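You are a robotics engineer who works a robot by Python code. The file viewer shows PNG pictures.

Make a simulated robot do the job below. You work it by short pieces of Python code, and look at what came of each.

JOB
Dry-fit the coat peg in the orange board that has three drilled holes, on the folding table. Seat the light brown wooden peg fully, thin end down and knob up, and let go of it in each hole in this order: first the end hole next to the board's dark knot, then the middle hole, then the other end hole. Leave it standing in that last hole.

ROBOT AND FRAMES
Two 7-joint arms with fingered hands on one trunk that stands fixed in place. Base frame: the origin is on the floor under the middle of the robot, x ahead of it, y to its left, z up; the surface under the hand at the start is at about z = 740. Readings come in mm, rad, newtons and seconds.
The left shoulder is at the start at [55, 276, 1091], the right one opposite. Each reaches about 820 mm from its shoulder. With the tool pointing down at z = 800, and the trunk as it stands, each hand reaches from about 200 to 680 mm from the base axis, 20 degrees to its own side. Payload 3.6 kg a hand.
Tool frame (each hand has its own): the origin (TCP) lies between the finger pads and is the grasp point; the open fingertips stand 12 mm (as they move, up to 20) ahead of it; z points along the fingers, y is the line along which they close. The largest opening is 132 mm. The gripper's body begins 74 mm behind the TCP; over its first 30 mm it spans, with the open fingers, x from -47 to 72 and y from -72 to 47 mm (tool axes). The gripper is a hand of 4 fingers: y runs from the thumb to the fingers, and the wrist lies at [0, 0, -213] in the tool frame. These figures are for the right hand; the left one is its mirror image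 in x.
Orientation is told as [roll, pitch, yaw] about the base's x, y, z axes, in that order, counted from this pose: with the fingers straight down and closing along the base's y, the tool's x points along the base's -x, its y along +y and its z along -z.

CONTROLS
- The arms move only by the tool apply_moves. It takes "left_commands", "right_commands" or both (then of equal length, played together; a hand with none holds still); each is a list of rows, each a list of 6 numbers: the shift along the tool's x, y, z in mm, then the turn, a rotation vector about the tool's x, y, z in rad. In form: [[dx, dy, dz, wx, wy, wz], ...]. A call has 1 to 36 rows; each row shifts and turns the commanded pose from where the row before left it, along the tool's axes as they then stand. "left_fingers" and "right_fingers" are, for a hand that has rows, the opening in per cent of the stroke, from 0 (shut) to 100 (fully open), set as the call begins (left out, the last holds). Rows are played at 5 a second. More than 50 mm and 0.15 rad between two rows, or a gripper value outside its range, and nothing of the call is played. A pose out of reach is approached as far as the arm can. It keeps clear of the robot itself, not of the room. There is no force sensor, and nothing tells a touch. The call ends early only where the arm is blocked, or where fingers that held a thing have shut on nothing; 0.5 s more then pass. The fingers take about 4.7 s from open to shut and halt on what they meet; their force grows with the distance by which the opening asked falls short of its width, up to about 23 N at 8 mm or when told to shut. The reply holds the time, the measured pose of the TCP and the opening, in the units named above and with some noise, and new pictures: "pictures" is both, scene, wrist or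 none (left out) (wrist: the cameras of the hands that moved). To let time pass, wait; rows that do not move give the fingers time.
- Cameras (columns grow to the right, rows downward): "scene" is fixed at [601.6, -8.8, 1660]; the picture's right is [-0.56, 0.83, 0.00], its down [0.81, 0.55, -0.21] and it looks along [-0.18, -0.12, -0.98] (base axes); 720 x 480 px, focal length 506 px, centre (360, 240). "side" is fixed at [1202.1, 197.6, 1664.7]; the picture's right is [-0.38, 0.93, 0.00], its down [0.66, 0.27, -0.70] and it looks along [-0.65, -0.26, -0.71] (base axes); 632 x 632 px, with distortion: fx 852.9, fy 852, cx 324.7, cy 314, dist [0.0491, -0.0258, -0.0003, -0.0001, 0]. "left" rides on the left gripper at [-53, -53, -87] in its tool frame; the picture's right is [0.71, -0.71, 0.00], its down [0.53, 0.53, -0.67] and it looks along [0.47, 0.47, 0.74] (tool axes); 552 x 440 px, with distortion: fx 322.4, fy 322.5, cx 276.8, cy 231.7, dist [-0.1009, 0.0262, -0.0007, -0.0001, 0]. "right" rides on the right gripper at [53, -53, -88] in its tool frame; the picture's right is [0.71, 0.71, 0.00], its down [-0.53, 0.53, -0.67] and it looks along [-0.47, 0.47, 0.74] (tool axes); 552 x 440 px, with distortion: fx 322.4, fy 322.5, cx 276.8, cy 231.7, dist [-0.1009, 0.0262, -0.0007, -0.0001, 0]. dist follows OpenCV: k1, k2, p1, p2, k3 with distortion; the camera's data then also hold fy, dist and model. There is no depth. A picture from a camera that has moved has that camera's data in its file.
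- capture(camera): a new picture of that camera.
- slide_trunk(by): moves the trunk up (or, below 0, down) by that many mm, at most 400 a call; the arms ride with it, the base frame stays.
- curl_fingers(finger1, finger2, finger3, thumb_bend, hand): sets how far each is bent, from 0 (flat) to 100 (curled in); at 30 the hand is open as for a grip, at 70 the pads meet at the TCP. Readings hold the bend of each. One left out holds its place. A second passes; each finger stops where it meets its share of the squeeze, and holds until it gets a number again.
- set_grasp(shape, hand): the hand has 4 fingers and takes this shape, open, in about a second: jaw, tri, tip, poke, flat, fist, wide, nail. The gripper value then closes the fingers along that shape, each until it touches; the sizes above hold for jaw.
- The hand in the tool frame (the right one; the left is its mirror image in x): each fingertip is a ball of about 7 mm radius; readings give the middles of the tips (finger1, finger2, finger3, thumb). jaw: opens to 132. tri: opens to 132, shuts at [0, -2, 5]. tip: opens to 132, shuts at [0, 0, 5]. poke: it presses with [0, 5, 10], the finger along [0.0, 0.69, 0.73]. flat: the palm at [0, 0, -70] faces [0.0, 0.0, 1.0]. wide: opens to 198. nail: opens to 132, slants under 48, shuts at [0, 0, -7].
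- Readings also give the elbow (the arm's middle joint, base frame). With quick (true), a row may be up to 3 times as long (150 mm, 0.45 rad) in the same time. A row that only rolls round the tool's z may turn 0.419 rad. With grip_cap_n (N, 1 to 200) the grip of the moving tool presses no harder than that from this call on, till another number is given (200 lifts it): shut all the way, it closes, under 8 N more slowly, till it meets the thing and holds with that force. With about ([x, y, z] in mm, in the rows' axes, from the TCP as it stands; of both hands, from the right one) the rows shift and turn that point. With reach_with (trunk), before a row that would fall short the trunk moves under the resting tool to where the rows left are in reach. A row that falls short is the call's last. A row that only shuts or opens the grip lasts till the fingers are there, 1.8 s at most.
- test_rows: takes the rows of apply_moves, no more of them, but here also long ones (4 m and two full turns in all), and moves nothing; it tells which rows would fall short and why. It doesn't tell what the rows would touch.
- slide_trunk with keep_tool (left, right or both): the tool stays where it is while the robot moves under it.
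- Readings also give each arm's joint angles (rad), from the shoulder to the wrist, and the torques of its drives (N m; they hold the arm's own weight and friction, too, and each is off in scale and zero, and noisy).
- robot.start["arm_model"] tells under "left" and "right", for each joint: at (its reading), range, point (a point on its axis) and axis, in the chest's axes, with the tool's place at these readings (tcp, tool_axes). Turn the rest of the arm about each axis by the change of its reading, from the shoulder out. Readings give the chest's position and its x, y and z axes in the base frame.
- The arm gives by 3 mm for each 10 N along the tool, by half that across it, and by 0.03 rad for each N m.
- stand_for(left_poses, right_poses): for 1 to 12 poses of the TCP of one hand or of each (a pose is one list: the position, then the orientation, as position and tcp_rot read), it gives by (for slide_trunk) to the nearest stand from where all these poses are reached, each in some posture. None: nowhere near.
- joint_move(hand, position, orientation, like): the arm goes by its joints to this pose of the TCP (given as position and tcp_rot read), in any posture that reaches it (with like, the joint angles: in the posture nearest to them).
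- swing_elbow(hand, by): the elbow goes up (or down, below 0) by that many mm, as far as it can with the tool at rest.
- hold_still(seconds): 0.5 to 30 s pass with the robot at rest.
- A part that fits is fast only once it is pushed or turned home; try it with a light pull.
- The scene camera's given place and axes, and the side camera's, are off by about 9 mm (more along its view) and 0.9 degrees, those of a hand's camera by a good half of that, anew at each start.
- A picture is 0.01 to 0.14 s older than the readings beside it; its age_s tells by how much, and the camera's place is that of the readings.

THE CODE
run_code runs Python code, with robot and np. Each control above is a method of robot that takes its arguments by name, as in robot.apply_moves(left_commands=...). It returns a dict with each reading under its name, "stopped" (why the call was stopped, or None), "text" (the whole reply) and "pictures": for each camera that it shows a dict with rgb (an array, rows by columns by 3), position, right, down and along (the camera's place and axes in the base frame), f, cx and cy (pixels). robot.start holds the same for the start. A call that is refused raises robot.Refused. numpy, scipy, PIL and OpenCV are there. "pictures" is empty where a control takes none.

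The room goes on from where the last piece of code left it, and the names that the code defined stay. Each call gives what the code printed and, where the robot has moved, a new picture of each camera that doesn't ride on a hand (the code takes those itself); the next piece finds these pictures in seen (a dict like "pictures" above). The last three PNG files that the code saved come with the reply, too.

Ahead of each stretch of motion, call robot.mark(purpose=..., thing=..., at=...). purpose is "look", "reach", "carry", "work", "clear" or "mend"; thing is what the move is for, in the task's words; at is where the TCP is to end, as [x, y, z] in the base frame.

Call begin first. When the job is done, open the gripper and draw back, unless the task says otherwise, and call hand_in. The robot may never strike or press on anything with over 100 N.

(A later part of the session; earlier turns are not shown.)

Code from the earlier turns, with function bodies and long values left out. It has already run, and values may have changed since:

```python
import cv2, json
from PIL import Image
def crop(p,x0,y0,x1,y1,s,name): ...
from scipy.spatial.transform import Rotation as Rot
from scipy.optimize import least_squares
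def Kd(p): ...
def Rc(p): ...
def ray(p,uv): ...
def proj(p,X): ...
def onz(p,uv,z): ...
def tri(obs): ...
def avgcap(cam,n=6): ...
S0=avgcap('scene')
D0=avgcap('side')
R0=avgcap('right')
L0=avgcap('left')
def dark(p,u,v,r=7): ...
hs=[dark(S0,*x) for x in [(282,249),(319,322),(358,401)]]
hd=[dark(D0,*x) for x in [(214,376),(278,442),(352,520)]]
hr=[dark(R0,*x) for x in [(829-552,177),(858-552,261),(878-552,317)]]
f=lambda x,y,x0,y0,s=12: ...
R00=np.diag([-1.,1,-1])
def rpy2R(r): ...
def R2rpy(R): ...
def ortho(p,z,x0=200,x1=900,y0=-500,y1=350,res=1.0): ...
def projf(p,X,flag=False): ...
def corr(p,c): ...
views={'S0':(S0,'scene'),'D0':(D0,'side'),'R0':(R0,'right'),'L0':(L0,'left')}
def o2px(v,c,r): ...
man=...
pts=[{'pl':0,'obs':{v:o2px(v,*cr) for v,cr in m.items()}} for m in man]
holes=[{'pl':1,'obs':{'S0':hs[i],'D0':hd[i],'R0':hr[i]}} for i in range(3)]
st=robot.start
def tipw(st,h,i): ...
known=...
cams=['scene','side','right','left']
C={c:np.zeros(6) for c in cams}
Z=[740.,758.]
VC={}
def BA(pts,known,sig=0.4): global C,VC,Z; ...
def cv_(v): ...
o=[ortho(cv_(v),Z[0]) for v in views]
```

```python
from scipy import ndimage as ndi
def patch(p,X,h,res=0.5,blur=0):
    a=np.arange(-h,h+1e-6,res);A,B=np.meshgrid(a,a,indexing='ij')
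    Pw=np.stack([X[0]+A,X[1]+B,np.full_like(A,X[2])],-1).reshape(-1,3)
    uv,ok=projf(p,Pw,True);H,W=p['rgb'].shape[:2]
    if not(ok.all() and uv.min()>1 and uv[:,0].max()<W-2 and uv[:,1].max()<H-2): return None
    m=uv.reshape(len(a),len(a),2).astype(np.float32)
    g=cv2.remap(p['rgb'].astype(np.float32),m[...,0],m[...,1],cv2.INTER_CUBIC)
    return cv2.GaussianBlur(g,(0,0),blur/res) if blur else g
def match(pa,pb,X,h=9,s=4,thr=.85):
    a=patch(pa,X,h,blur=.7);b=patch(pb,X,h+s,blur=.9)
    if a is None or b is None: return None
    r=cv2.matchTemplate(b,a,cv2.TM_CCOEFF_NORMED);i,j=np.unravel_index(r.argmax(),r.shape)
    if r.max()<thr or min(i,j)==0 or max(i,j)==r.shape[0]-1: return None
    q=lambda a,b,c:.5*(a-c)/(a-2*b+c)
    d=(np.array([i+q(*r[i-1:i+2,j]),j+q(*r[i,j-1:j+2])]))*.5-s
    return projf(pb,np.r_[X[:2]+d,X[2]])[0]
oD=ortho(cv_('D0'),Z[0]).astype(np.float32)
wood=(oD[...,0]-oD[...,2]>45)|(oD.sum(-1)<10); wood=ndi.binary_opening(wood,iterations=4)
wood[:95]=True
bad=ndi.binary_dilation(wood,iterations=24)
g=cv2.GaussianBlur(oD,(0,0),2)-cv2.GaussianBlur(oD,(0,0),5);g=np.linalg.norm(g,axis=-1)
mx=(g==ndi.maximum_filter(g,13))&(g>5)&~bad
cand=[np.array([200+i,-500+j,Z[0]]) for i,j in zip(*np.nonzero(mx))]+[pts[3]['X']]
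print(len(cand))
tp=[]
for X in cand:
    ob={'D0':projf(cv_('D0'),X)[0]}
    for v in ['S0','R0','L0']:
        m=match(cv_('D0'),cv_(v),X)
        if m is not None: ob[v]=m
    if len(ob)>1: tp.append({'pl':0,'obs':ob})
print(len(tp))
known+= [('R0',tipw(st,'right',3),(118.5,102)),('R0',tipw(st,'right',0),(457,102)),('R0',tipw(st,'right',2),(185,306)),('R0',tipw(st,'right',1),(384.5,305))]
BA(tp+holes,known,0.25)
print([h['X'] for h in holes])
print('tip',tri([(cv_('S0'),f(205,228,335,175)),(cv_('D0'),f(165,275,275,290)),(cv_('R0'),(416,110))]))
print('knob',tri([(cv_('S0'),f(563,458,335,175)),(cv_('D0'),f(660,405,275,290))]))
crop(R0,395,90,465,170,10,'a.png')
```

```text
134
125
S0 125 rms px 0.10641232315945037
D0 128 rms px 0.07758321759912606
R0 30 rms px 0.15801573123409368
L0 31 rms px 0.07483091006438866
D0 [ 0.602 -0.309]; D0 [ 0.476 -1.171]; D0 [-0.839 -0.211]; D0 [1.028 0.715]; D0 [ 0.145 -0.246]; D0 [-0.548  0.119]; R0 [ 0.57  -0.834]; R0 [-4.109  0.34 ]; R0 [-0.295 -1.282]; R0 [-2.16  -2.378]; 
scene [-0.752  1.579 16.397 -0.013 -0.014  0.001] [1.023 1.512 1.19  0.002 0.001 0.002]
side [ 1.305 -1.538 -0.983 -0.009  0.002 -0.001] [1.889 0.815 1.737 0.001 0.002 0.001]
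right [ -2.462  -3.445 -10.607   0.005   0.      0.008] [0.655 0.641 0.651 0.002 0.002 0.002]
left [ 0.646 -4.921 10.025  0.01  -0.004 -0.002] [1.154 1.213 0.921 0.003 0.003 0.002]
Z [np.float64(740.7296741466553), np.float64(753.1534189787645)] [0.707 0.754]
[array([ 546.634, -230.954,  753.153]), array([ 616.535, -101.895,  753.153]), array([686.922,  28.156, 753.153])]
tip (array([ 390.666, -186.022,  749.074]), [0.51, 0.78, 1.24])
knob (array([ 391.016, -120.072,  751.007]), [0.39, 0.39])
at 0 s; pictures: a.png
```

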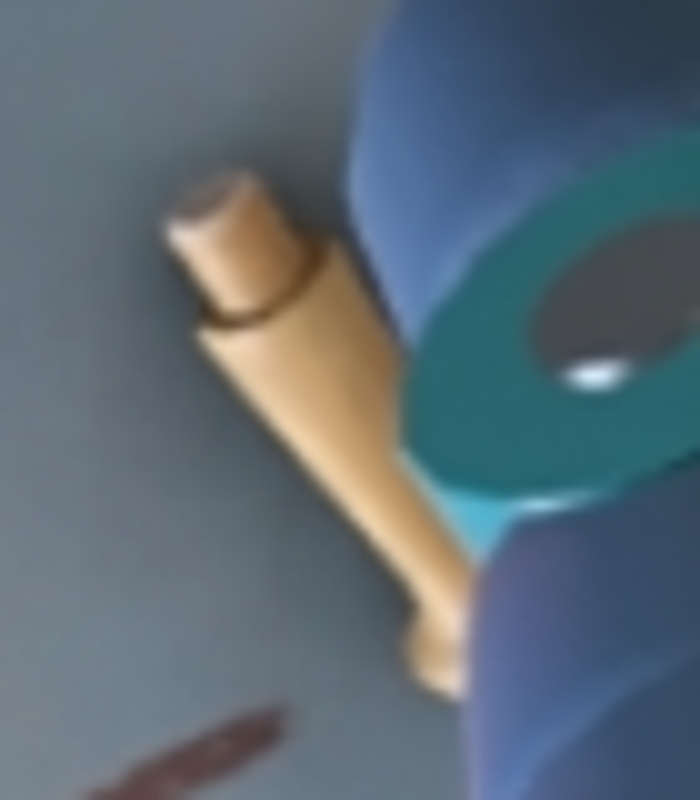

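```python
from scipy.spatial.transform import Slerp
def Rpick(al,sg=1,yaw=0):
    a=np.radians(al);z=np.array([0,-np.sin(a),-np.cos(a)]);x=sg*np.array([0,-np.cos(a),np.sin(a)])
    return Rot.from_euler('z',yaw,degrees=True).as_matrix()@np.stack([x,np.cross(z,x),z],1)
def Rins(be,head,sg=1):
    b=np.radians(be);h=np.array([np.cos(np.radians(head)),np.sin(np.radians(head)),0]);dn=np.array([0,0,-1.])
    z=np.sin(b)*h+np.cos(b)*dn;x=sg*(np.sin(b)*dn-np.cos(b)*h)
    return np.stack([x,np.cross(z,x),z],1)
def row(pa,Ra,pb,Rb): return [*map(float,Ra.T@(np.array(pb)-pa)),*map(float,Rot.from_matrix(Ra.T@Rb).as_rotvec())]
def rows_of(poses): return [row(*poses[i],*poses[i+1]) for i in range(len(poses)-1)]
def pose(s,h): return np.array(s[h+'_position'],float),rpy2R(s[h+'_tcp_rot'])
HH=[h['X'].copy() for h in holes]
for h,heads in [('right',[30,60]),('left',[-30,-45])]:
  for sg in (1,-1):
    for al in (35,):
      for hd_ in heads:
        ps=[pose(st,h),(np.array([391,-130,820.]),Rpick(al,sg)),(np.array([391,-140,753.]),Rpick(al,sg)),(np.array([400,-145,830.]),Rpick(al,sg))]
        ps+=[(H+[0,0,45],Rins(90-al,hd_,sg)) for H in HH]
        try: print(h,sg,al,hd_,robot.test_rows(**{h+'_commands':rows_of(ps)})['text'])
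        except Exception as e: print(h,sg,e)
```

```text
right 1 35 30 right hand would fall short: row 1, 2 (row 1: the arm would meet the other arm; short by 15.0 mm and 0.105 rad; another posture of the arm reaches the last pose; with reach_with the robot looks for a place from which the rows are in reach)
right fingertips at the last pose, as now bent (base frame): [[654.0, 10.0, 738.0], [654.0, 93.0, 797.0], [726.0, 51.0, 856.0], [727.0, -33.0, 797.0]]
right 1 35 60 right hand would fall short: row 1, 2 (row 1: the arm would meet the other arm; short by 15.0 mm and 0.105 rad; another posture of the arm reaches the last pose; with reach_with the robot looks for a place from which the rows are in reach)
right fingertips at the last pose, as now bent (base frame): [[668.0, -4.0, 738.0], [626.0, 68.0, 797.0], [709.0, 68.0, 856.0], [752.0, -5.0, 797.0]]
right -1 35 30 right hand would fall short: row 1 (row 1: the arm would meet the other arm; short by 13.0 mm and 0.087 rad; another posture of the arm reaches the last pose; with reach_with the robot looks for a place from which the rows are in reach)
right fingertips at the last pose, as now bent (base frame): [[726.0, 51.0, 856.0], [726.0, -32.0, 797.0], [654.0, 10.0, 738.0], [654.0, 94.0, 797.0]]
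right -1 35 60 right hand would fall short: row 1 (row 1: the arm would meet the other arm; short by 13.0 mm and 0.087 rad; another posture of the arm reaches the last pose; with reach_with the robot looks for a place from which the rows are in reach)
right fingertips at the last pose, as now bent (base frame): [[709.0, 68.0, 856.0], [751.0, -4.0, 797.0], [668.0, -4.0, 738.0], [625.0, 68.0, 797.0]]
left 1 35 -30 left hand would fall short: row 4 (row 4: the arm would meet the robot's body; short by 64.0 mm and 0.89 rad; another posture of the arm reaches the last pose; with reach_with the robot looks for a place from which the rows are in reach)
left fingertips at the last pose, as now bent (base frame): [[725.0, 5.0, 858.0], [725.0, 89.0, 799.0], [653.0, 47.0, 739.0], [652.0, -37.0, 798.0]]
left 1 35 -45 every row is in reach
left fingertips at the last pose, as now bent (base frame): [[718.0, -4.0, 858.0], [740.0, 77.0, 799.0], [659.0, 55.0, 739.0], [637.0, -26.0, 798.0]]
left -1 35 -30 left hand would fall short: row 4, 5 (row 4: the arm would meet the robot's body; short by 71.0 mm and 0.977 rad; another posture of the arm reaches the last pose; with reach_with the robot looks for a place from which the rows are in reach)
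left fingertips at the last pose, as now bent (base frame): [[653.0, 47.0, 739.0], [652.0, -37.0, 798.0], [725.0, 5.0, 858.0], [725.0, 89.0, 799.0]]
left -1 35 -45 left hand would fall short: row 4 (row 4: the arm would meet the robot's body; short by 35.0 mm and 0.524 rad; another posture of the arm reaches the last pose; with reach_with the robot looks for a place from which the rows are in reach)
left fingertips at the last pose, as now bent (base frame): [[659.0, 55.0, 739.0], [637.0, -26.0, 798.0], [718.0, -4.0, 858.0], [740.0, 77.0, 799.0]]
at 0 s; pictures: scene, side
```

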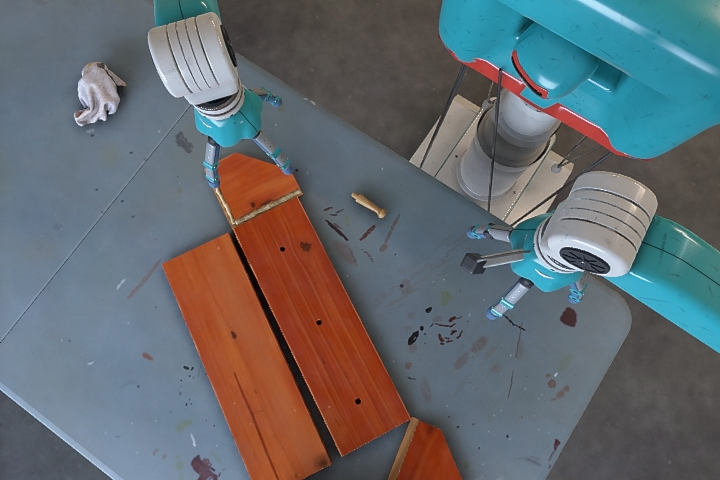

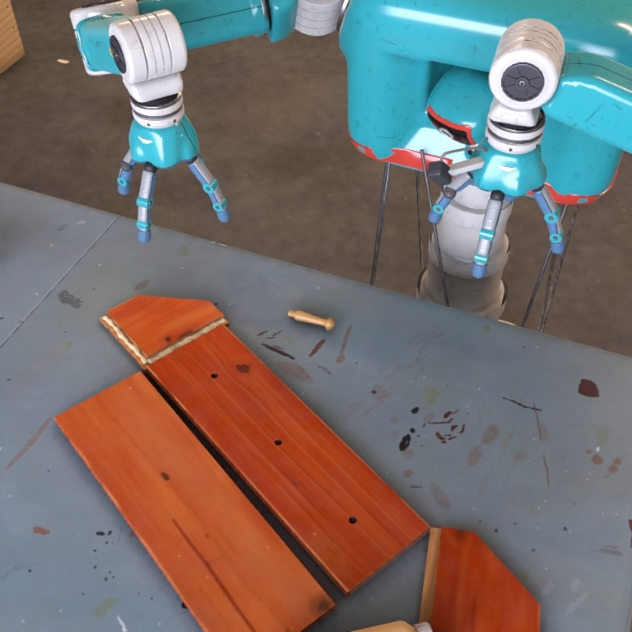

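```python
AM=st['arm_model']
def fk(h,q,s=st):
    m=AM[h];R=np.eye(3);t=np.zeros(3);P=[]
    for i in range(7):
        a=np.array(m['axis'][i]);p=np.array(m['point'][i]);P.append(R@p+t)
        Ri=Rot.from_rotvec(a/np.linalg.norm(a)*(q[i]-m['at'][i])).as_matrix()
        t=R@(p-Ri@p)+t;R=R@Ri
    Cx=np.array(s['chest axes']).T;c=np.array(s['chest position'])
    return Cx@(R@np.array(m['tcp'])+t)+c,Cx@R@np.array(m['tool_axes']).T,[Cx@p+c for p in P]
def ik(h,p,R,q0):
    rg=np.array(AM[h]['range']);rg[6]=[-9,9]
    def r(q):
        a,B,_=fk(h,q);return np.r_[a-p,300*Rot.from_matrix(B.T@R).as_rotvec(),1*(q-q0)]
    s=least_squares(r,np.clip(q0,rg[:,0]+1e-4,rg[:,1]-1e-4),bounds=rg.T);return s.x,np.linalg.norm(s.fun[:6])
def swtw(Ra,Rb,long=False):
    ax=np.cross(Ra[:,2],Rb[:,2]);an=np.arctan2(np.linalg.norm(ax),Ra[:,2]@Rb[:,2]);sw=ax/max(np.linalg.norm(ax),1e-9)*an
    M=(Rot.from_rotvec(sw).as_matrix()@Ra).T@Rb;tw=np.arctan2(M[1,0],M[0,0])
    if long: tw-=np.sign(tw)*2*np.pi
    return (lambda u:Rot.from_rotvec(sw*u).as_matrix()@Ra@Rot.from_rotvec([0,0,tw*u]).as_matrix()),tw
Q=Rot.from_rotvec([0,0,-np.pi/2]).as_matrix()
for name,M,long in [('thumb+f2',np.eye(3),True),('f1+f3',Q,False)]:
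    al=38
    Rp=Rpick(al,-1)@M;Ri=Rins(90-al,-42,-1)@M
    fn,tw=swtw(Rp,Ri,long);print(name,np.degrees(tw),R2rpy(Rp))
    a=np.array([395,-145,800.]);b=HH[0]+[0,0,70]
    ps=[pose(st,'left'),(np.array([391,-130,820.]),Rp),(np.array([391,-140,753.]),Rp),(a,Rp)]+[(a+(b-a)*u,fn(u)) for u in (.2,.4,.6,.8,1)]+[(H+[0,0,40],Ri) for H in HH]
    q=np.array(st['left_joint angles'])
    for p,R in ps:
        q,e=ik('left',p,R,q);print(q,round(e,1),fk('left',q)[2][3].round())
    print(robot.test_rows(left_commands=rows_of(ps))['text'])
```

```text
thumb+f2 -215.196856950391 [ 0.    -0.663 -1.571]
[ 1.633  0.71  -0.951  1.792 -1.374  1.876 -0.103] 0.0 [ 353.  364. 1135.]
[ 1.3    0.347 -1.245  1.668 -1.849  0.933 -1.616] 0.0 [353. 288. 989.]
[ 1.209  0.272 -1.322  1.538 -1.914  0.836 -1.689] 0.0 [339. 274. 954.]
[ 1.285  0.288 -1.268  1.581 -1.861  0.903 -1.651] 0.0 [349. 272. 979.]
[ 1.206  0.195 -1.142  1.51  -2.081  0.998 -0.886] 0.0 [337. 252. 952.]
[ 1.107  0.063 -0.984  1.419 -2.327  1.092 -0.192] 0.0 [316. 222. 921.]
[ 1.013 -0.104 -0.803  1.304 -2.601  1.137  0.444] 0.0 [288. 183. 897.]
[ 0.972 -0.266 -0.637  1.159 -2.862  1.084  1.097] 0.0 [263. 143. 892.]
[ 1.146 -0.234 -0.814  0.976 -2.862  0.913  2.097] 0.0 [287. 136. 929.]
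[ 1.133 -0.237 -0.877  0.907 -2.862  0.827  2.135] 0.0 [284. 136. 925.]
[ 1.052  0.094 -0.832  1.126 -2.609  0.811  1.906] 0.0 [313. 238. 911.]
[ 1.044  0.306 -0.722  1.027 -2.228  0.73   1.485] 0.0 [323. 304. 925.]
left hand would fall short: row 9 (row 9: the arm would meet the robot's body; short by 20.0 mm and 0.0 rad; another posture of the arm reaches the last pose; with reach_with the robot looks for a place from which the rows are in reach)
left fingertips at the last pose, as now bent (base frame): [[655.0, 56.0, 736.0], [639.0, -29.0, 793.0], [722.0, -5.0, 851.0], [737.0, 80.0, 793.0]]
f1+f3 144.803143049609 [-0.663  0.    -0.   ]
[ 1.633  0.71  -0.951  1.792 -1.374  1.876 -0.103] 0.0 [ 353.  364. 1135.]
[ 1.176  0.291 -1.101  1.664 -1.94   1.078 -0.103] 0.0 [338. 284. 952.]
[ 1.09   0.23  -1.181  1.535 -2.002  0.969 -0.187] 0.0 [322. 272. 921.]
[ 1.166  0.238 -1.127  1.578 -1.956  1.04  -0.139] 0.0 [335. 268. 944.]
[ 1.268  0.222 -1.217  1.511 -2.034  0.93  -0.528] 0.0 [345. 254. 970.]
[ 1.381  0.191 -1.328  1.427 -2.115  0.822 -0.884] 0.0 [353. 234. 999.]
[ 1.502  0.138 -1.458  1.319 -2.198  0.72  -1.205] 0.0 [ 355.  207. 1028.]
[ 1.622  0.054 -1.606  1.178 -2.271  0.631 -1.504] 0.0 [ 349.  173. 1054.]
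[ 1.725 -0.07  -1.77   0.988 -2.301  0.555 -1.816] 0.0 [ 332.  132. 1069.]
[ 1.66  -0.114 -1.795  0.916 -2.354  0.523 -1.8  ] 0.0 [ 327.  126. 1046.]
[ 1.615  0.241 -1.835  1.135 -2.423  0.377 -1.829] 0.0 [ 364.  230. 1062.]
[ 1.506  0.475 -1.767  1.038 -1.703  0.199 -2.75 ] 0.1 [ 365.  310. 1051.]
left hand would fall short: row 8 (row 8: the arm would meet the robot's body; short by 4.0 mm and 0.07 rad; another posture of the arm reaches the last pose; with reach_with the robot looks for a place from which the rows are in reach)
left fingertips at the last pose, as now bent (base frame): [[639.0, -29.0, 793.0], [722.0, -5.0, 851.0], [737.0, 80.0, 793.0], [655.0, 56.0, 736.0]]
at 0 s; pictures: scene, side
```

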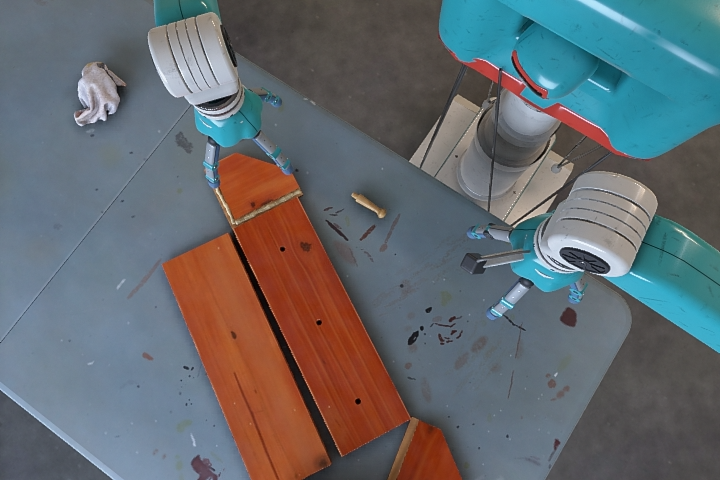

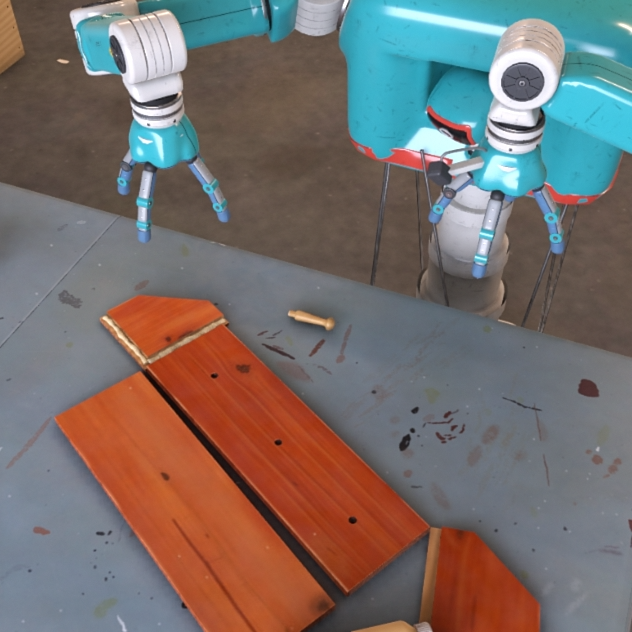

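```python
for name,M,long in [('thumb+f2',np.eye(3),True),('f1+f3',Q,False)]:
  for al in (30,42):
   for hds in [(-55,-50,-45),(-65,-55,-45)]:
    Rp=Rpick(al,-1)@M;Ri=[Rins(90-al,x,-1)@M for x in hds]
    fn,tw=swtw(Rp,Ri[0],long)
    a=np.array([395,-145,800.]);b=HH[0]+[0,0,70]
    ps=[pose(st,'left'),(np.array([391,-130,820.]),Rp),(np.array([391,-140,753.]),Rp),(a,Rp)]+[(a+(b-a)*u,fn(u)) for u in (.2,.4,.6,.8,1)]+[(H+[0,0,35],r) for H,r in zip(HH,Ri)]
    print(name,al,hds,robot.test_rows(left_commands=rows_of(ps))['text'].split('\n')[0])
for al in (30,40):
    Rp=Rpick(al,1);Ri=[Rins(90-al,x,1) for x in (60,60,60)]
    ps=[pose(st,'right'),(np.array([391,-170,790.]),Rp),(np.array([391,-140,753.]),Rp),(np.array([395,-160,780.]),Rp),(HH[0]+[0,0,70],Ri[0])]+[(H+[0,0,35],r) for H,r in zip(HH,Ri)]
    print('right',al,robot.test_rows(right_commands=rows_of(ps))['text'].split('\n')[0])
    q=np.array(st['right_joint angles'])
    for p,R in ps:
        q,e=ik('right',p,R,q);print(q,round(e,1),fk('right',q)[2][3].round())
```

```text
thumb+f2 30 (-55, -50, -45) every row is in reach
thumb+f2 30 (-65, -55, -45) every row is in reach
thumb+f2 42 (-55, -50, -45) every row is in reach
thumb+f2 42 (-65, -55, -45) every row is in reach
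f1+f3 30 (-55, -50, -45) every row is in reach
f1+f3 30 (-65, -55, -45) every row is in reach
f1+f3 42 (-55, -50, -45) left hand would fall short: row 11 (row 11: joint 7 at its end (1 is at the shoulder); short by 20.0 mm and 0.0 rad; another posture of the arm reaches the last pose; with reach_with the robot looks for a place from which the rows are in reach)
f1+f3 42 (-65, -55, -45) left hand would fall short: row 8, 9, 10, 11 (row 8: joint 7 at its end (1 is at the shoulder); short by 3.0 mm and 0.052 rad; another posture of the arm reaches the last pose; with reach_with the robot looks for a place from which the rows are in reach)
right 30 every row is in reach
[ 1.218  1.1   -0.65   1.765  1.593 -1.99  -0.673] 0.0 [ 277. -498. 1075.]
[ 1.301  0.55  -1.341  1.822  1.279 -2.007 -1.622] 0.0 [ 350. -348. 1007.]
[ 1.275  0.432 -1.393  1.694  1.219 -1.958 -1.625] 0.0 [ 349. -316.  986.]
[ 1.299  0.512 -1.356  1.77   1.261 -1.991 -1.634] 0.0 [ 351. -337. 1002.]
[ 0.468  0.745 -0.234  1.656  1.513 -1.024 -2.342] 0.0 [ 184. -476.  871.]
[ 0.438  0.704 -0.251  1.592  1.515 -0.992 -2.436] 0.0 [ 177. -467.  858.]
[ 0.722  0.44  -0.415  1.318  1.306 -0.902 -2.329] 0.0 [ 260. -375.  865.]
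[ 1.123  0.081 -0.404  0.576  1.361 -0.751 -2.601] 0.0 [ 328. -235.  938.]
right 40 every row is in reach
[ 1.218  1.1   -0.65   1.765  1.593 -1.99  -0.673] 0.0 [ 277. -498. 1075.]
[ 1.433  0.46  -1.529  1.718  1.377 -2.007 -1.573] 0.0 [ 362. -310. 1033.]
[ 1.397  0.333 -1.568  1.569  1.33  -1.964 -1.587] 0.0 [ 358. -275. 1009.]
[ 1.427  0.419 -1.54   1.66   1.362 -1.993 -1.589] 0.0 [ 362. -298. 1027.]
[ 0.66   0.982 -0.57   1.683  1.574 -0.904 -2.155] 0.0 [ 212. -512.  942.]
[ 0.622  0.939 -0.592  1.63   1.563 -0.864 -2.226] 0.0 [ 208. -505.  926.]
[ 0.905  0.602 -0.738  1.322  1.372 -0.848 -2.094] 0.0 [ 293. -401.  920.]
[ 1.266  0.109 -0.692  0.471  1.466 -0.78  -2.435] 0.0 [ 343. -225.  975.]
at 0 s; pictures: scene, side
```

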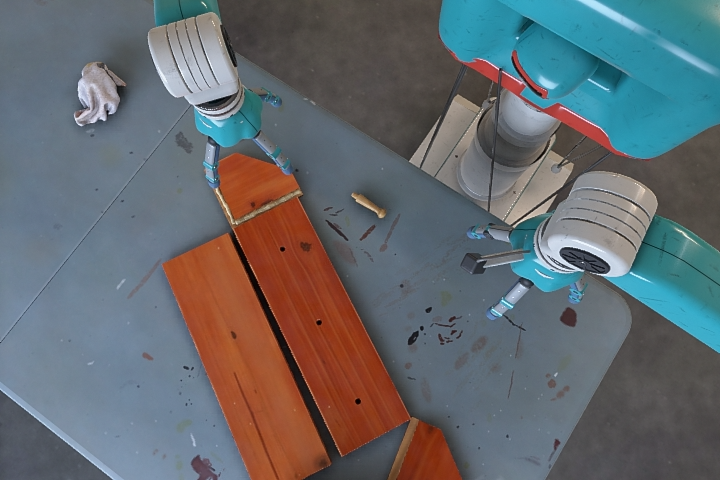

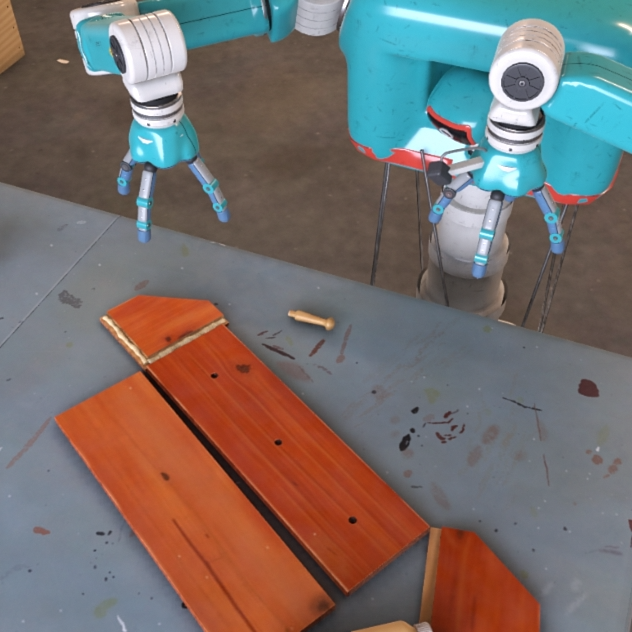

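```python
robot.mark(purpose='reach',thing='light brown wooden peg',at=[391,-138,753])
s=robot.curl_fingers(finger1=100,finger2=57,finger3=100,thumb_bend=57,hand='left')
print(s['text'])
L1=avgcap('left');D1=avgcap('side');s1=s
Image.fromarray(L1['rgb']).resize((1104,880),Image.BICUBIC).save('a.png')
crop(D1,410,90,590,290,5,'b.png')
```

```text
clock: 2.0
left_position: [408.2, 96.0, 1016.7]
left_tcp_rot: [0.0, 0.002, 0.0]
left_finger_gap: 16.2
left_shape: fingers
left_bend: [74.0, 56.0, 74.0, 55.0]
left_fingertips: [[-3.7, -0.6, -2.2], [-0.4, 30.2, 5.3], [4.5, 0.5, -1.2], [-0.4, -30.4, 5.1]]
left_joint angles: [1.639, 0.712, -0.946, 1.796, -1.365, 1.88, -0.096]
left_joint torques: [12.92, 3.88, 3.97, -1.47, 0.12, 0.07, 0.15]
left_elbow: [352.6, 362.6, 1137.8]
right_position: [463.4, -311.1, 979.9]
right_tcp_rot: [-0.001, 0.002, 0.0]
right_finger_gap: 131.9
right_shape: jaw
right_bend: [30.0, 30.0, 30.0, 30.0]
right_fingertips: [[71.9, 0.3, 5.2], [-0.8, 72.3, 5.4], [-72.0, 0.3, 4.7], [0.1, -72.6, 5.5]]
right_joint angles: [1.218, 1.103, -0.649, 1.768, 1.595, -1.99, -0.674]
right_joint torques: [17.57, 3.92, 5.14, 0.0, 0.03, 0.01, 0.06]
right_elbow: [272.2, -498.6, 1076.9]
trunk travel left (down, up): [-349.0, 327.0]
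chest position: [14.9, 0.2, 1070.7]
chest axes: [[0.9979, -0.0002, -0.0644], [0.0002, 1.0, 0.0], [0.0644, 0.0, 0.9979]]
at 2 s; pictures: scene, side, a.png, b.png
```

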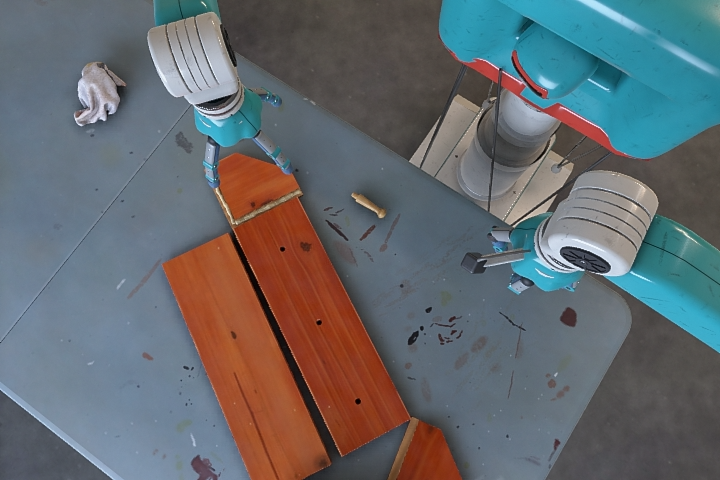

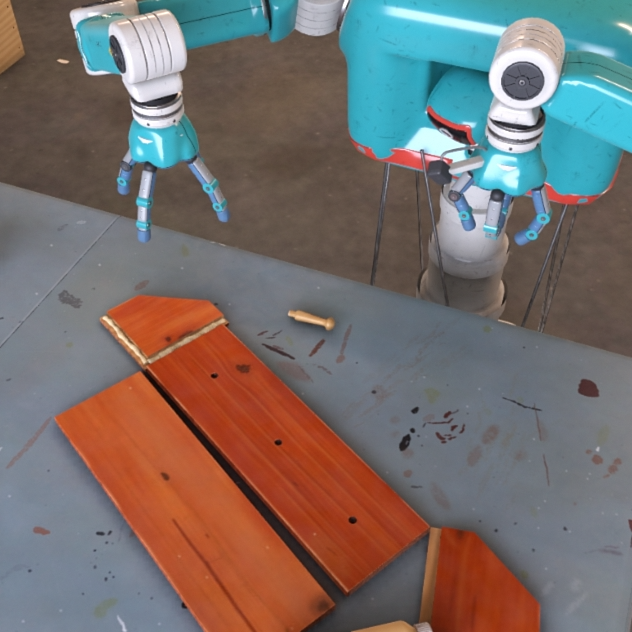

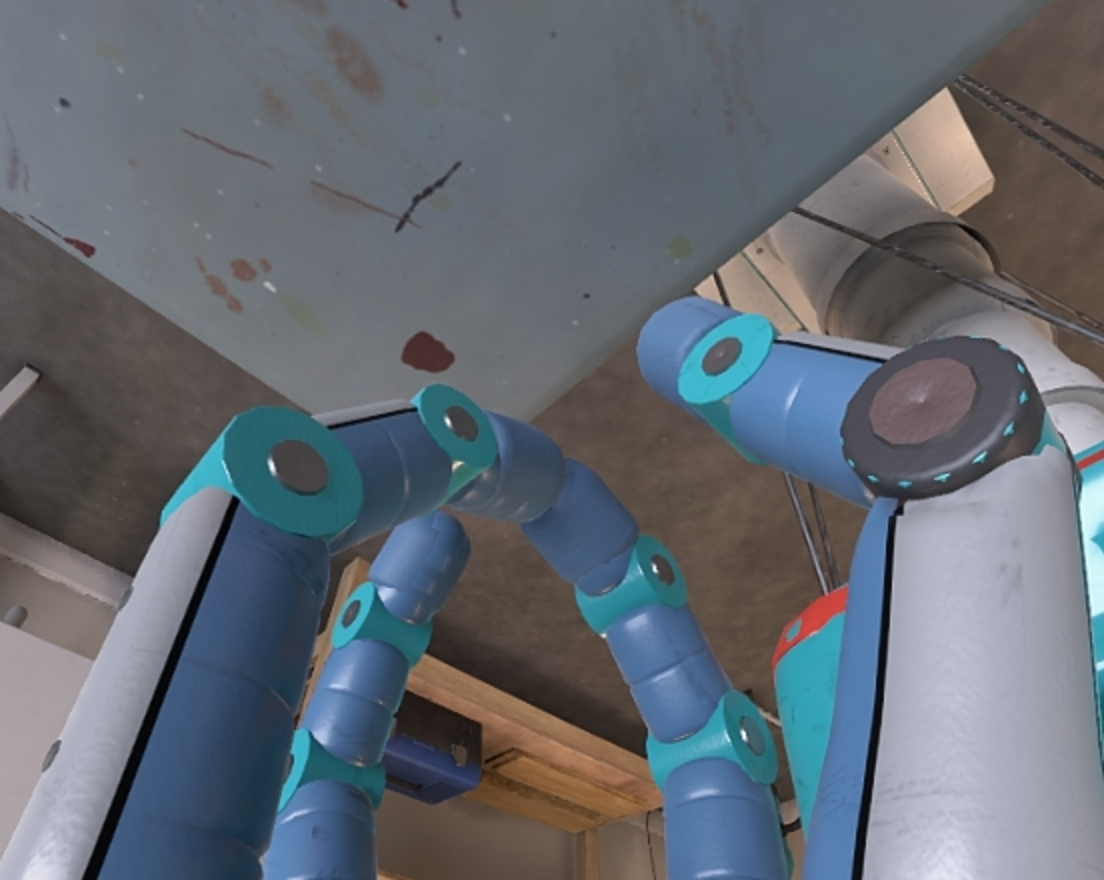

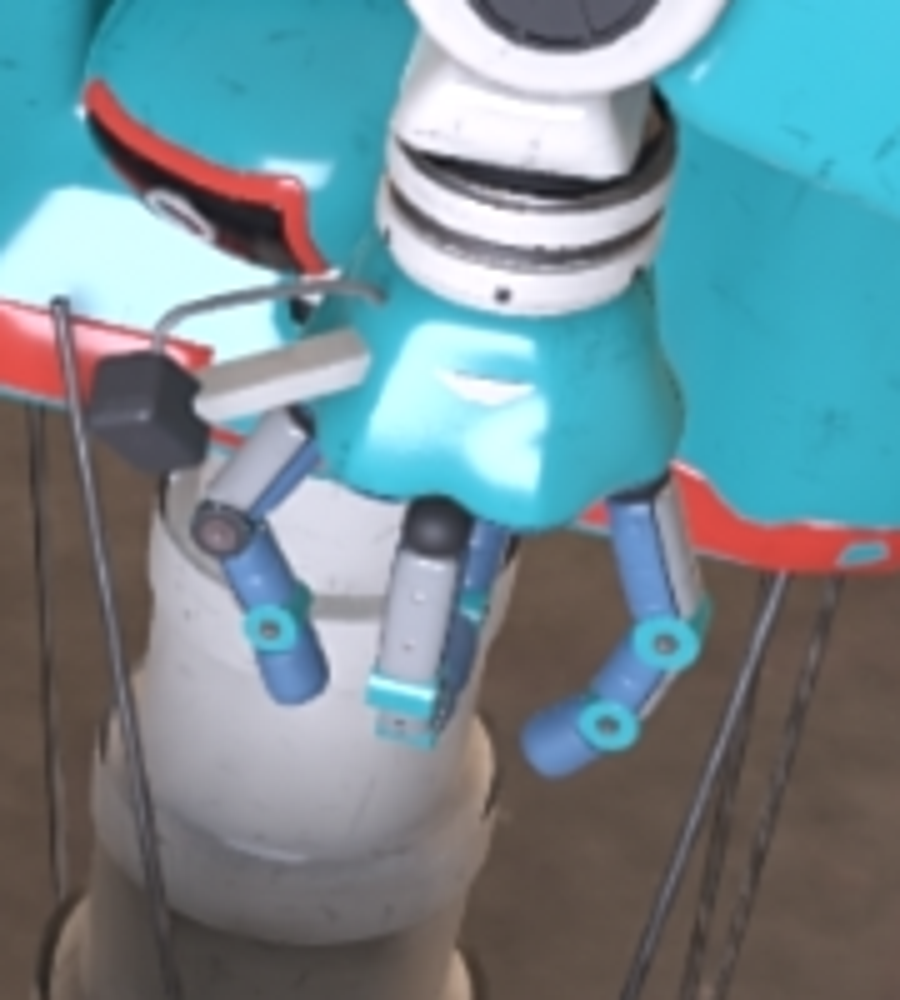

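```python
def intool(p,s,h='left'):
    t,R=pose(s,h);q=dict(p);q['position']=R.T@(p['position']-t)
    for k in('right','down','along'):q[k]=R.T@p[k]
    return q
for p,s_ in((L0,st),(L1,s1)):
    q=intool(p,s_);print(q['position'],q['right'],q['down'],q['along'])
LT=corr(intool(L1,s1),C['left']);print(LT['position'])
def onpl(p,uv,ax,val):
    o,v=ray(p,uv);return o+v*(val-o[ax])/v[ax]
h2=lambda x,y:(x/2-.5,y/2-.5)
for w in (-7.5,-8.5):
  print('w',w)
  for n,uv,ax in [('f1 DIP30',(45,87),1),('f1 PIP30',(15,190),1),('f2 DIP30',(137,343),0),('f2 PIP30',(124,407),0),('f3 DIP30',(408,345),1),('th DIP30',(491,86),0),('th PIP30',(508,190),0),
   ('f1 DIP74',h2(460,423),1),('f1 PIP74',h2(298,466),1),('f3 DIP74',h2(661,570),1),('f3 PIP74',h2(751,735),1),('f2 DIP56',h2(351,611),0),('th DIP56',h2(721,355),0),('th PIP56',h2(922,398),0)]:
    print(n,onpl(LT,uv,ax,w))
im=cv2.resize(L1['rgb'],None,fx=2,fy=2,interpolation=cv2.INTER_CUBIC)
def drawtips(im,LT,tips,sc=2,off=(0,0)):
    for t in tips:
        u=(projf(LT,t)[0]+.5-off)*sc;d=np.linalg.norm(np.array(t)-LT['position'])
        cv2.circle(im,tuple(int(x) for x in u),int(7/d*322*sc),(255,255,0),1)
drawtips(im,LT,s1['left_fingertips']);Image.fromarray(im).save('a.png')
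im=cv2.resize(L0['rgb'],None,fx=2,fy=2,interpolation=cv2.INTER_CUBIC)
drawtips(im,LT,st['left_fingertips']);Image.fromarray(im).save('b.png')
```

```text
[-52.321 -54.2   -89.705] [ 0.708 -0.707  0.001] [ 0.526  0.526 -0.668] [0.471 0.473 0.744]
[-51.323 -55.4   -88.403] [ 0.707 -0.708  0.001] [ 0.526  0.524 -0.671] [0.474 0.474 0.742]
[-48.705 -53.676 -77.664]
w -7.5
f1 DIP30 [-68.801  -7.5   -13.364]
f1 PIP30 [-58.705  -7.5   -39.543]
f2 DIP30 [ -7.5    64.959 -15.698]
f2 PIP30 [ -7.5    57.517 -41.55 ]
f3 DIP30 [ 71.602  -7.5   -13.368]
th DIP30 [ -7.5   -69.9   -15.627]
th PIP30 [ -7.5   -59.591 -40.271]
f1 DIP74 [-20.777  -7.5   -10.345]
f1 PIP74 [-37.668  -7.5   -32.379]
f3 DIP74 [ 21.474  -7.5   -10.73 ]
f3 PIP74 [ 39.857  -7.5   -32.868]
f2 DIP56 [ -7.5    39.72  -10.096]
th DIP56 [ -7.5   -39.115 -14.081]
th PIP56 [ -7.5   -53.693 -36.687]
w -8.5
f1 DIP30 [-68.366  -8.5   -14.756]
f1 PIP30 [-58.488  -8.5   -40.369]
f2 DIP30 [ -8.5    62.08  -17.202]
f2 PIP30 [ -8.5    54.819 -42.426]
f3 DIP30 [ 68.997  -8.5   -14.76 ]
th DIP30 [ -8.5   -69.506 -17.132]
th PIP30 [ -8.5   -59.448 -41.179]
f1 DIP74 [-21.382  -8.5   -11.803]
f1 PIP74 [-37.907  -8.5   -33.36 ]
f3 DIP74 [ 19.954  -8.5   -12.179]
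f3 PIP74 [ 37.939  -8.5   -33.838]
f2 DIP56 [ -8.5    37.454 -11.736]
th DIP56 [ -8.5   -39.468 -15.624]
th PIP56 [ -8.5   -53.692 -37.682]
at 2 s; pictures: a.png, b.png
```

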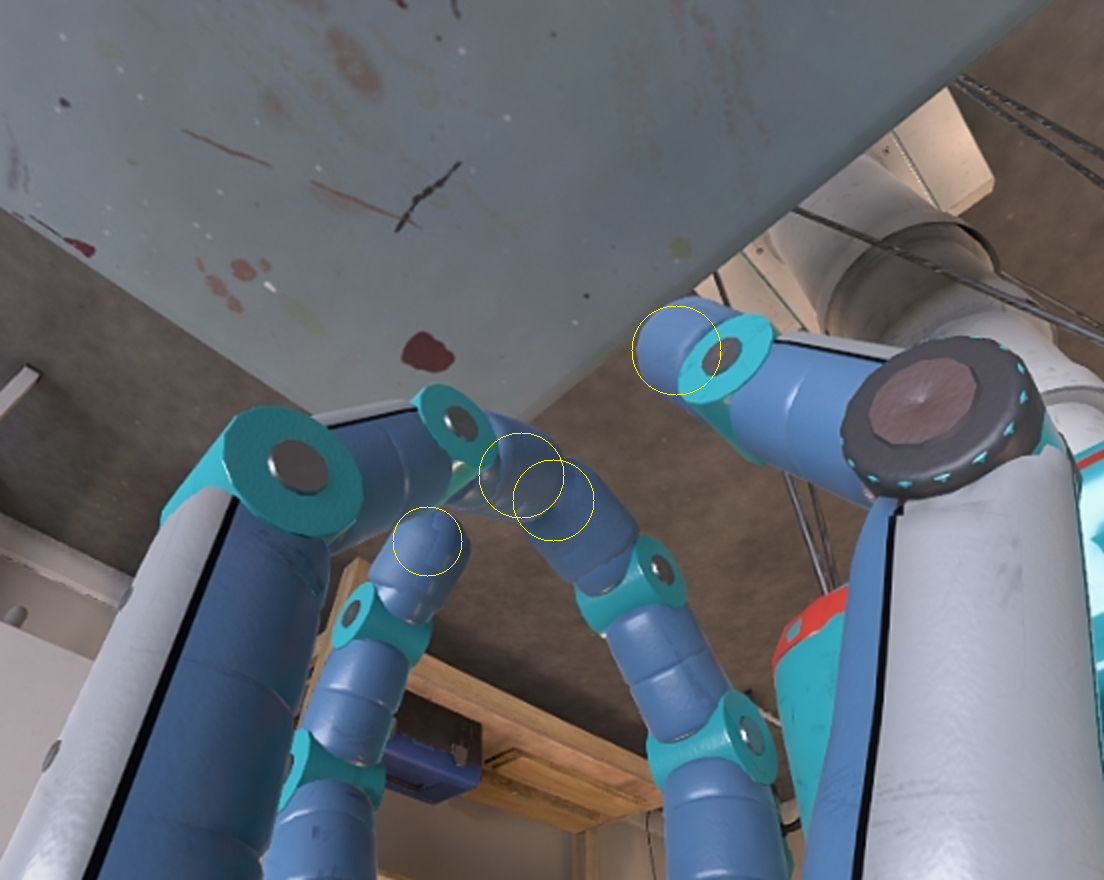

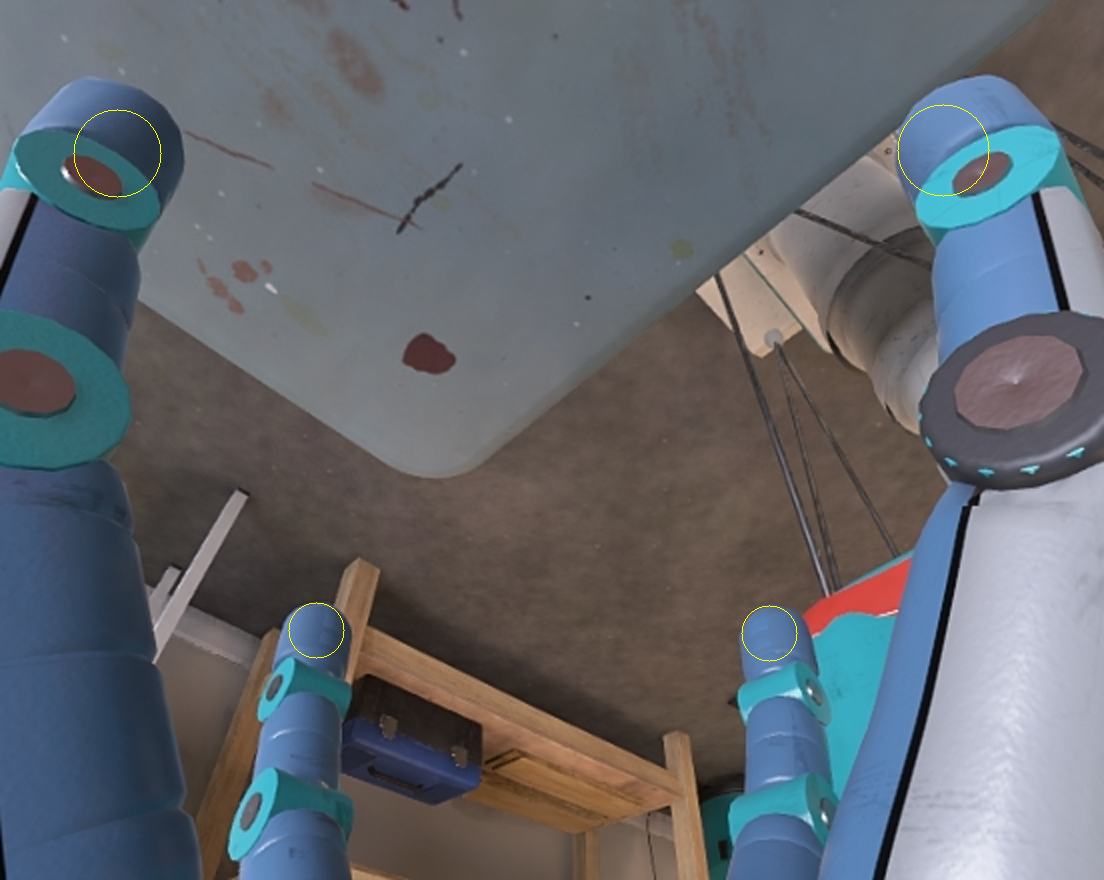

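```python
def show(s,h='left'):
    print('t',s['clock'],'stop',s['stopped'],s[h+'_position'],s[h+'_tcp_rot'],'gap',s[h+'_finger_gap'],'bend',s[h+'_bend'],'\n tips',s[h+'_fingertips'],'\n q',s[h+'_joint angles'],'tq',s[h+'_joint torques'],'chest',s['chest position'])
s=robot.curl_fingers(finger1=63,finger3=100,hand='left');show(s)
Image.fromarray(robot.capture(camera='left')['pictures']['left']['rgb']).resize((1104,880),Image.BICUBIC).save('a.png')
```

```text
t 3.4 stop None [408.1, 96.2, 1017.1] [0.0, 0.002, 0.0] gap 20.2 bend [63.0, 56.0, 95.0, 56.0] 
 tips [[-18.1, -0.4, 4.2], [-0.4, 30.2, 5.3], [-18.5, 0.2, -29.4], [-0.4, -30.4, 5.1]] 
 q [1.639, 0.712, -0.946, 1.798, -1.365, 1.881, -0.096] tq [12.32, 3.29, 3.95, -2.11, -0.01, -0.04, 0.1] chest [14.9, 0.2, 1070.7]
at 3 s; pictures: scene, side, a.png
```

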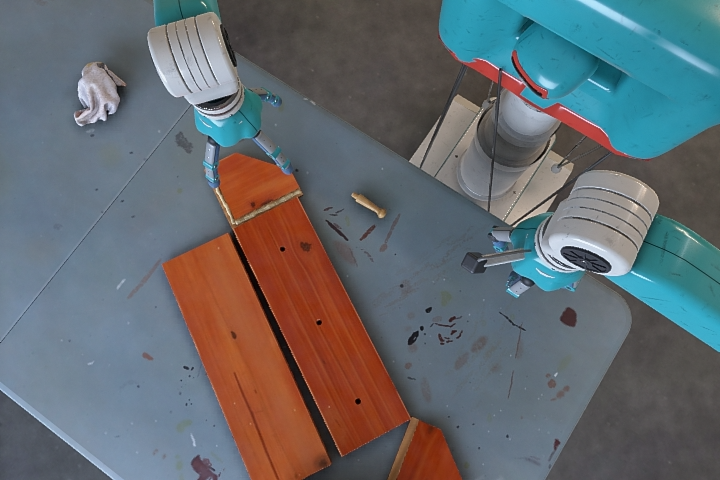

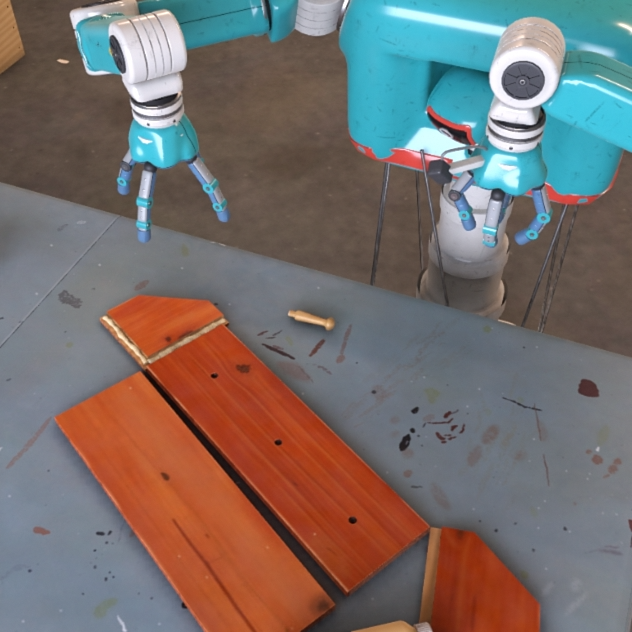

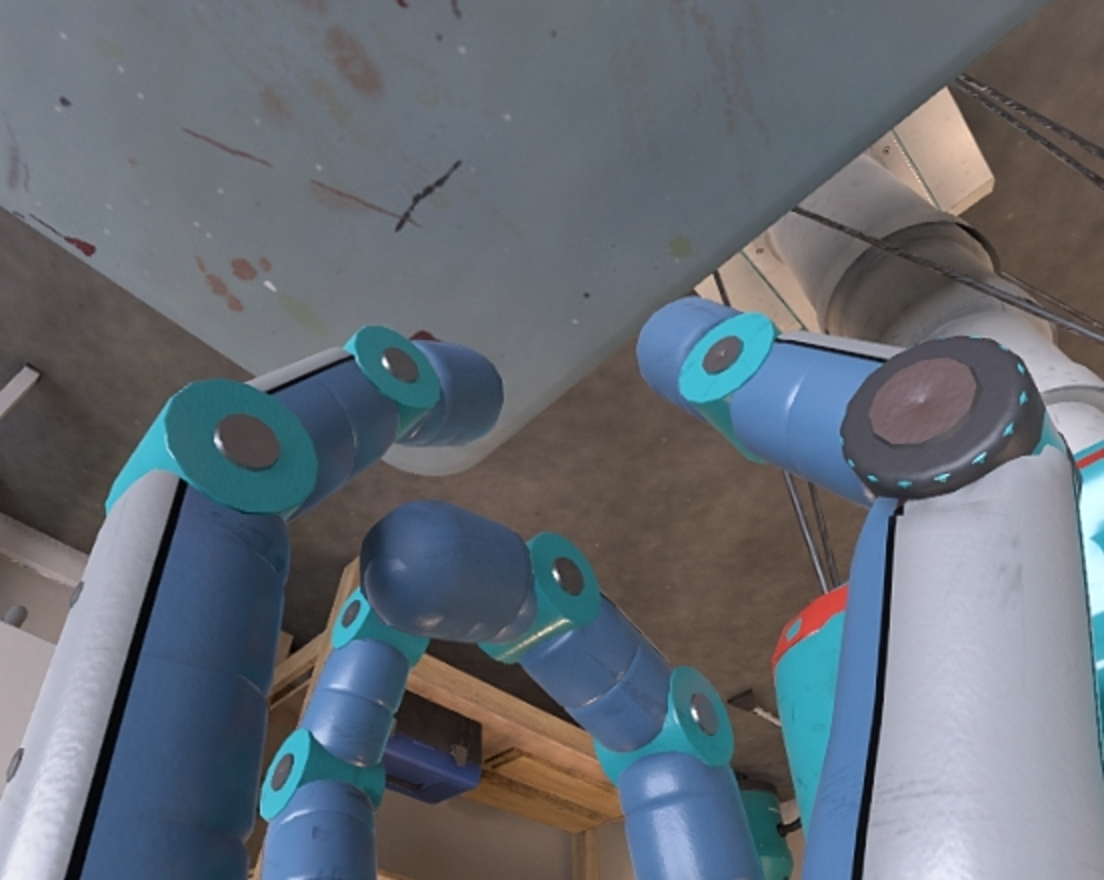

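```python
s=robot.curl_fingers(finger1=58,hand='left');show(s)
def ease(n,ramp=.3):
    t=(np.arange(n)+.5)/n;v=np.minimum(1,np.minimum(t,1-t)/ramp+.15);return np.cumsum(v)/v.sum()
def path_rows(fn,n):
    ps=[fn(0)]+[fn(u) for u in ease(n)];r=np.array(rows_of(ps))
    print('rows',n,'max mm',np.linalg.norm(r[:,:3],axis=1).max().round(1),'max rad',np.linalg.norm(r[:,3:],axis=1).max().round(3))
    return r.tolist()
def line(pa,Ra,pb,Rb):
    w=Rot.from_matrix(Ra.T@Rb).as_rotvec()
    return lambda u:(pa+(pb-pa)*u,Ra@Rot.from_rotvec(w*u).as_matrix())
AL=40
Rp=Rpick(AL,-1)
G=np.array([391,-138,750.3])-5*Rp[:,2]
pre=G+np.array([0,15,45])
p0,R0_=pose(s,'left')
rows=path_rows(line(p0,R0_,pre,Rp),16)
t=robot.test_rows(left_commands=rows)['text'];print(t)
if t.startswith('every row'):
    s=robot.apply_moves(left_commands=rows);show(s);cmd=(pre.copy(),Rp.copy());print(pre,R2rpy(Rp))
    L2=avgcap('left',10);D2=avgcap('side');S2=avgcap('scene');R2=avgcap('right');s2=s
    Image.fromarray(L2['rgb']).resize((1104,880),Image.BICUBIC).save('a.png')
    Image.fromarray(R2['rgb']).resize((1104,880),Image.BICUBIC).save('b.png')
```

```text
t 4.3 stop None [408.1, 96.2, 1017.1] [0.0, 0.002, 0.0] gap 26.1 bend [57.0, 56.0, 100.0, 56.0] 
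 tips [[-28.6, -0.3, 5.0], [-0.4, 30.2, 5.3], [-16.2, 0.1, -38.7], [-0.4, -30.4, 5.1]] 
 q [1.639, 0.712, -0.946, 1.798, -1.365, 1.881, -0.096] tq [12.39, 3.11, 3.93, -1.35, 0.0, 0.01, 0.09] chest [14.9, 0.2, 1070.7]
rows 16 max mm 24.5 max rad 0.135
every row is in reach
left fingertips at the last pose, as now bent (base frame): [[390.0, -145.0, 813.0], [420.0, -124.0, 795.0], [390.0, -108.0, 840.0], [360.0, -124.0, 795.0]]
t 7.9 stop None [388.3, -119.7, 800.1] [-0.001, -0.697, -1.566] gap 26.5 bend [57.0, 56.0, 100.0, 56.0] 
 tips [[-28.6, -0.3, 5.0], [-0.4, 30.2, 5.3], [-16.2, 0.1, -38.7], [-0.4, -30.4, 5.1]] 
 q [1.276, 0.389, -1.304, 1.695, -1.862, 0.838, -1.62] tq [12.47, 1.8, 4.2, 2.03, 0.01, -0.38, 0.11] chest [15.0, 0.2, 1070.7]
[ 391.    -119.786  799.13 ] [ 0.    -0.698 -1.571]
at 8 s; pictures: scene, side, a.png, b.png
```

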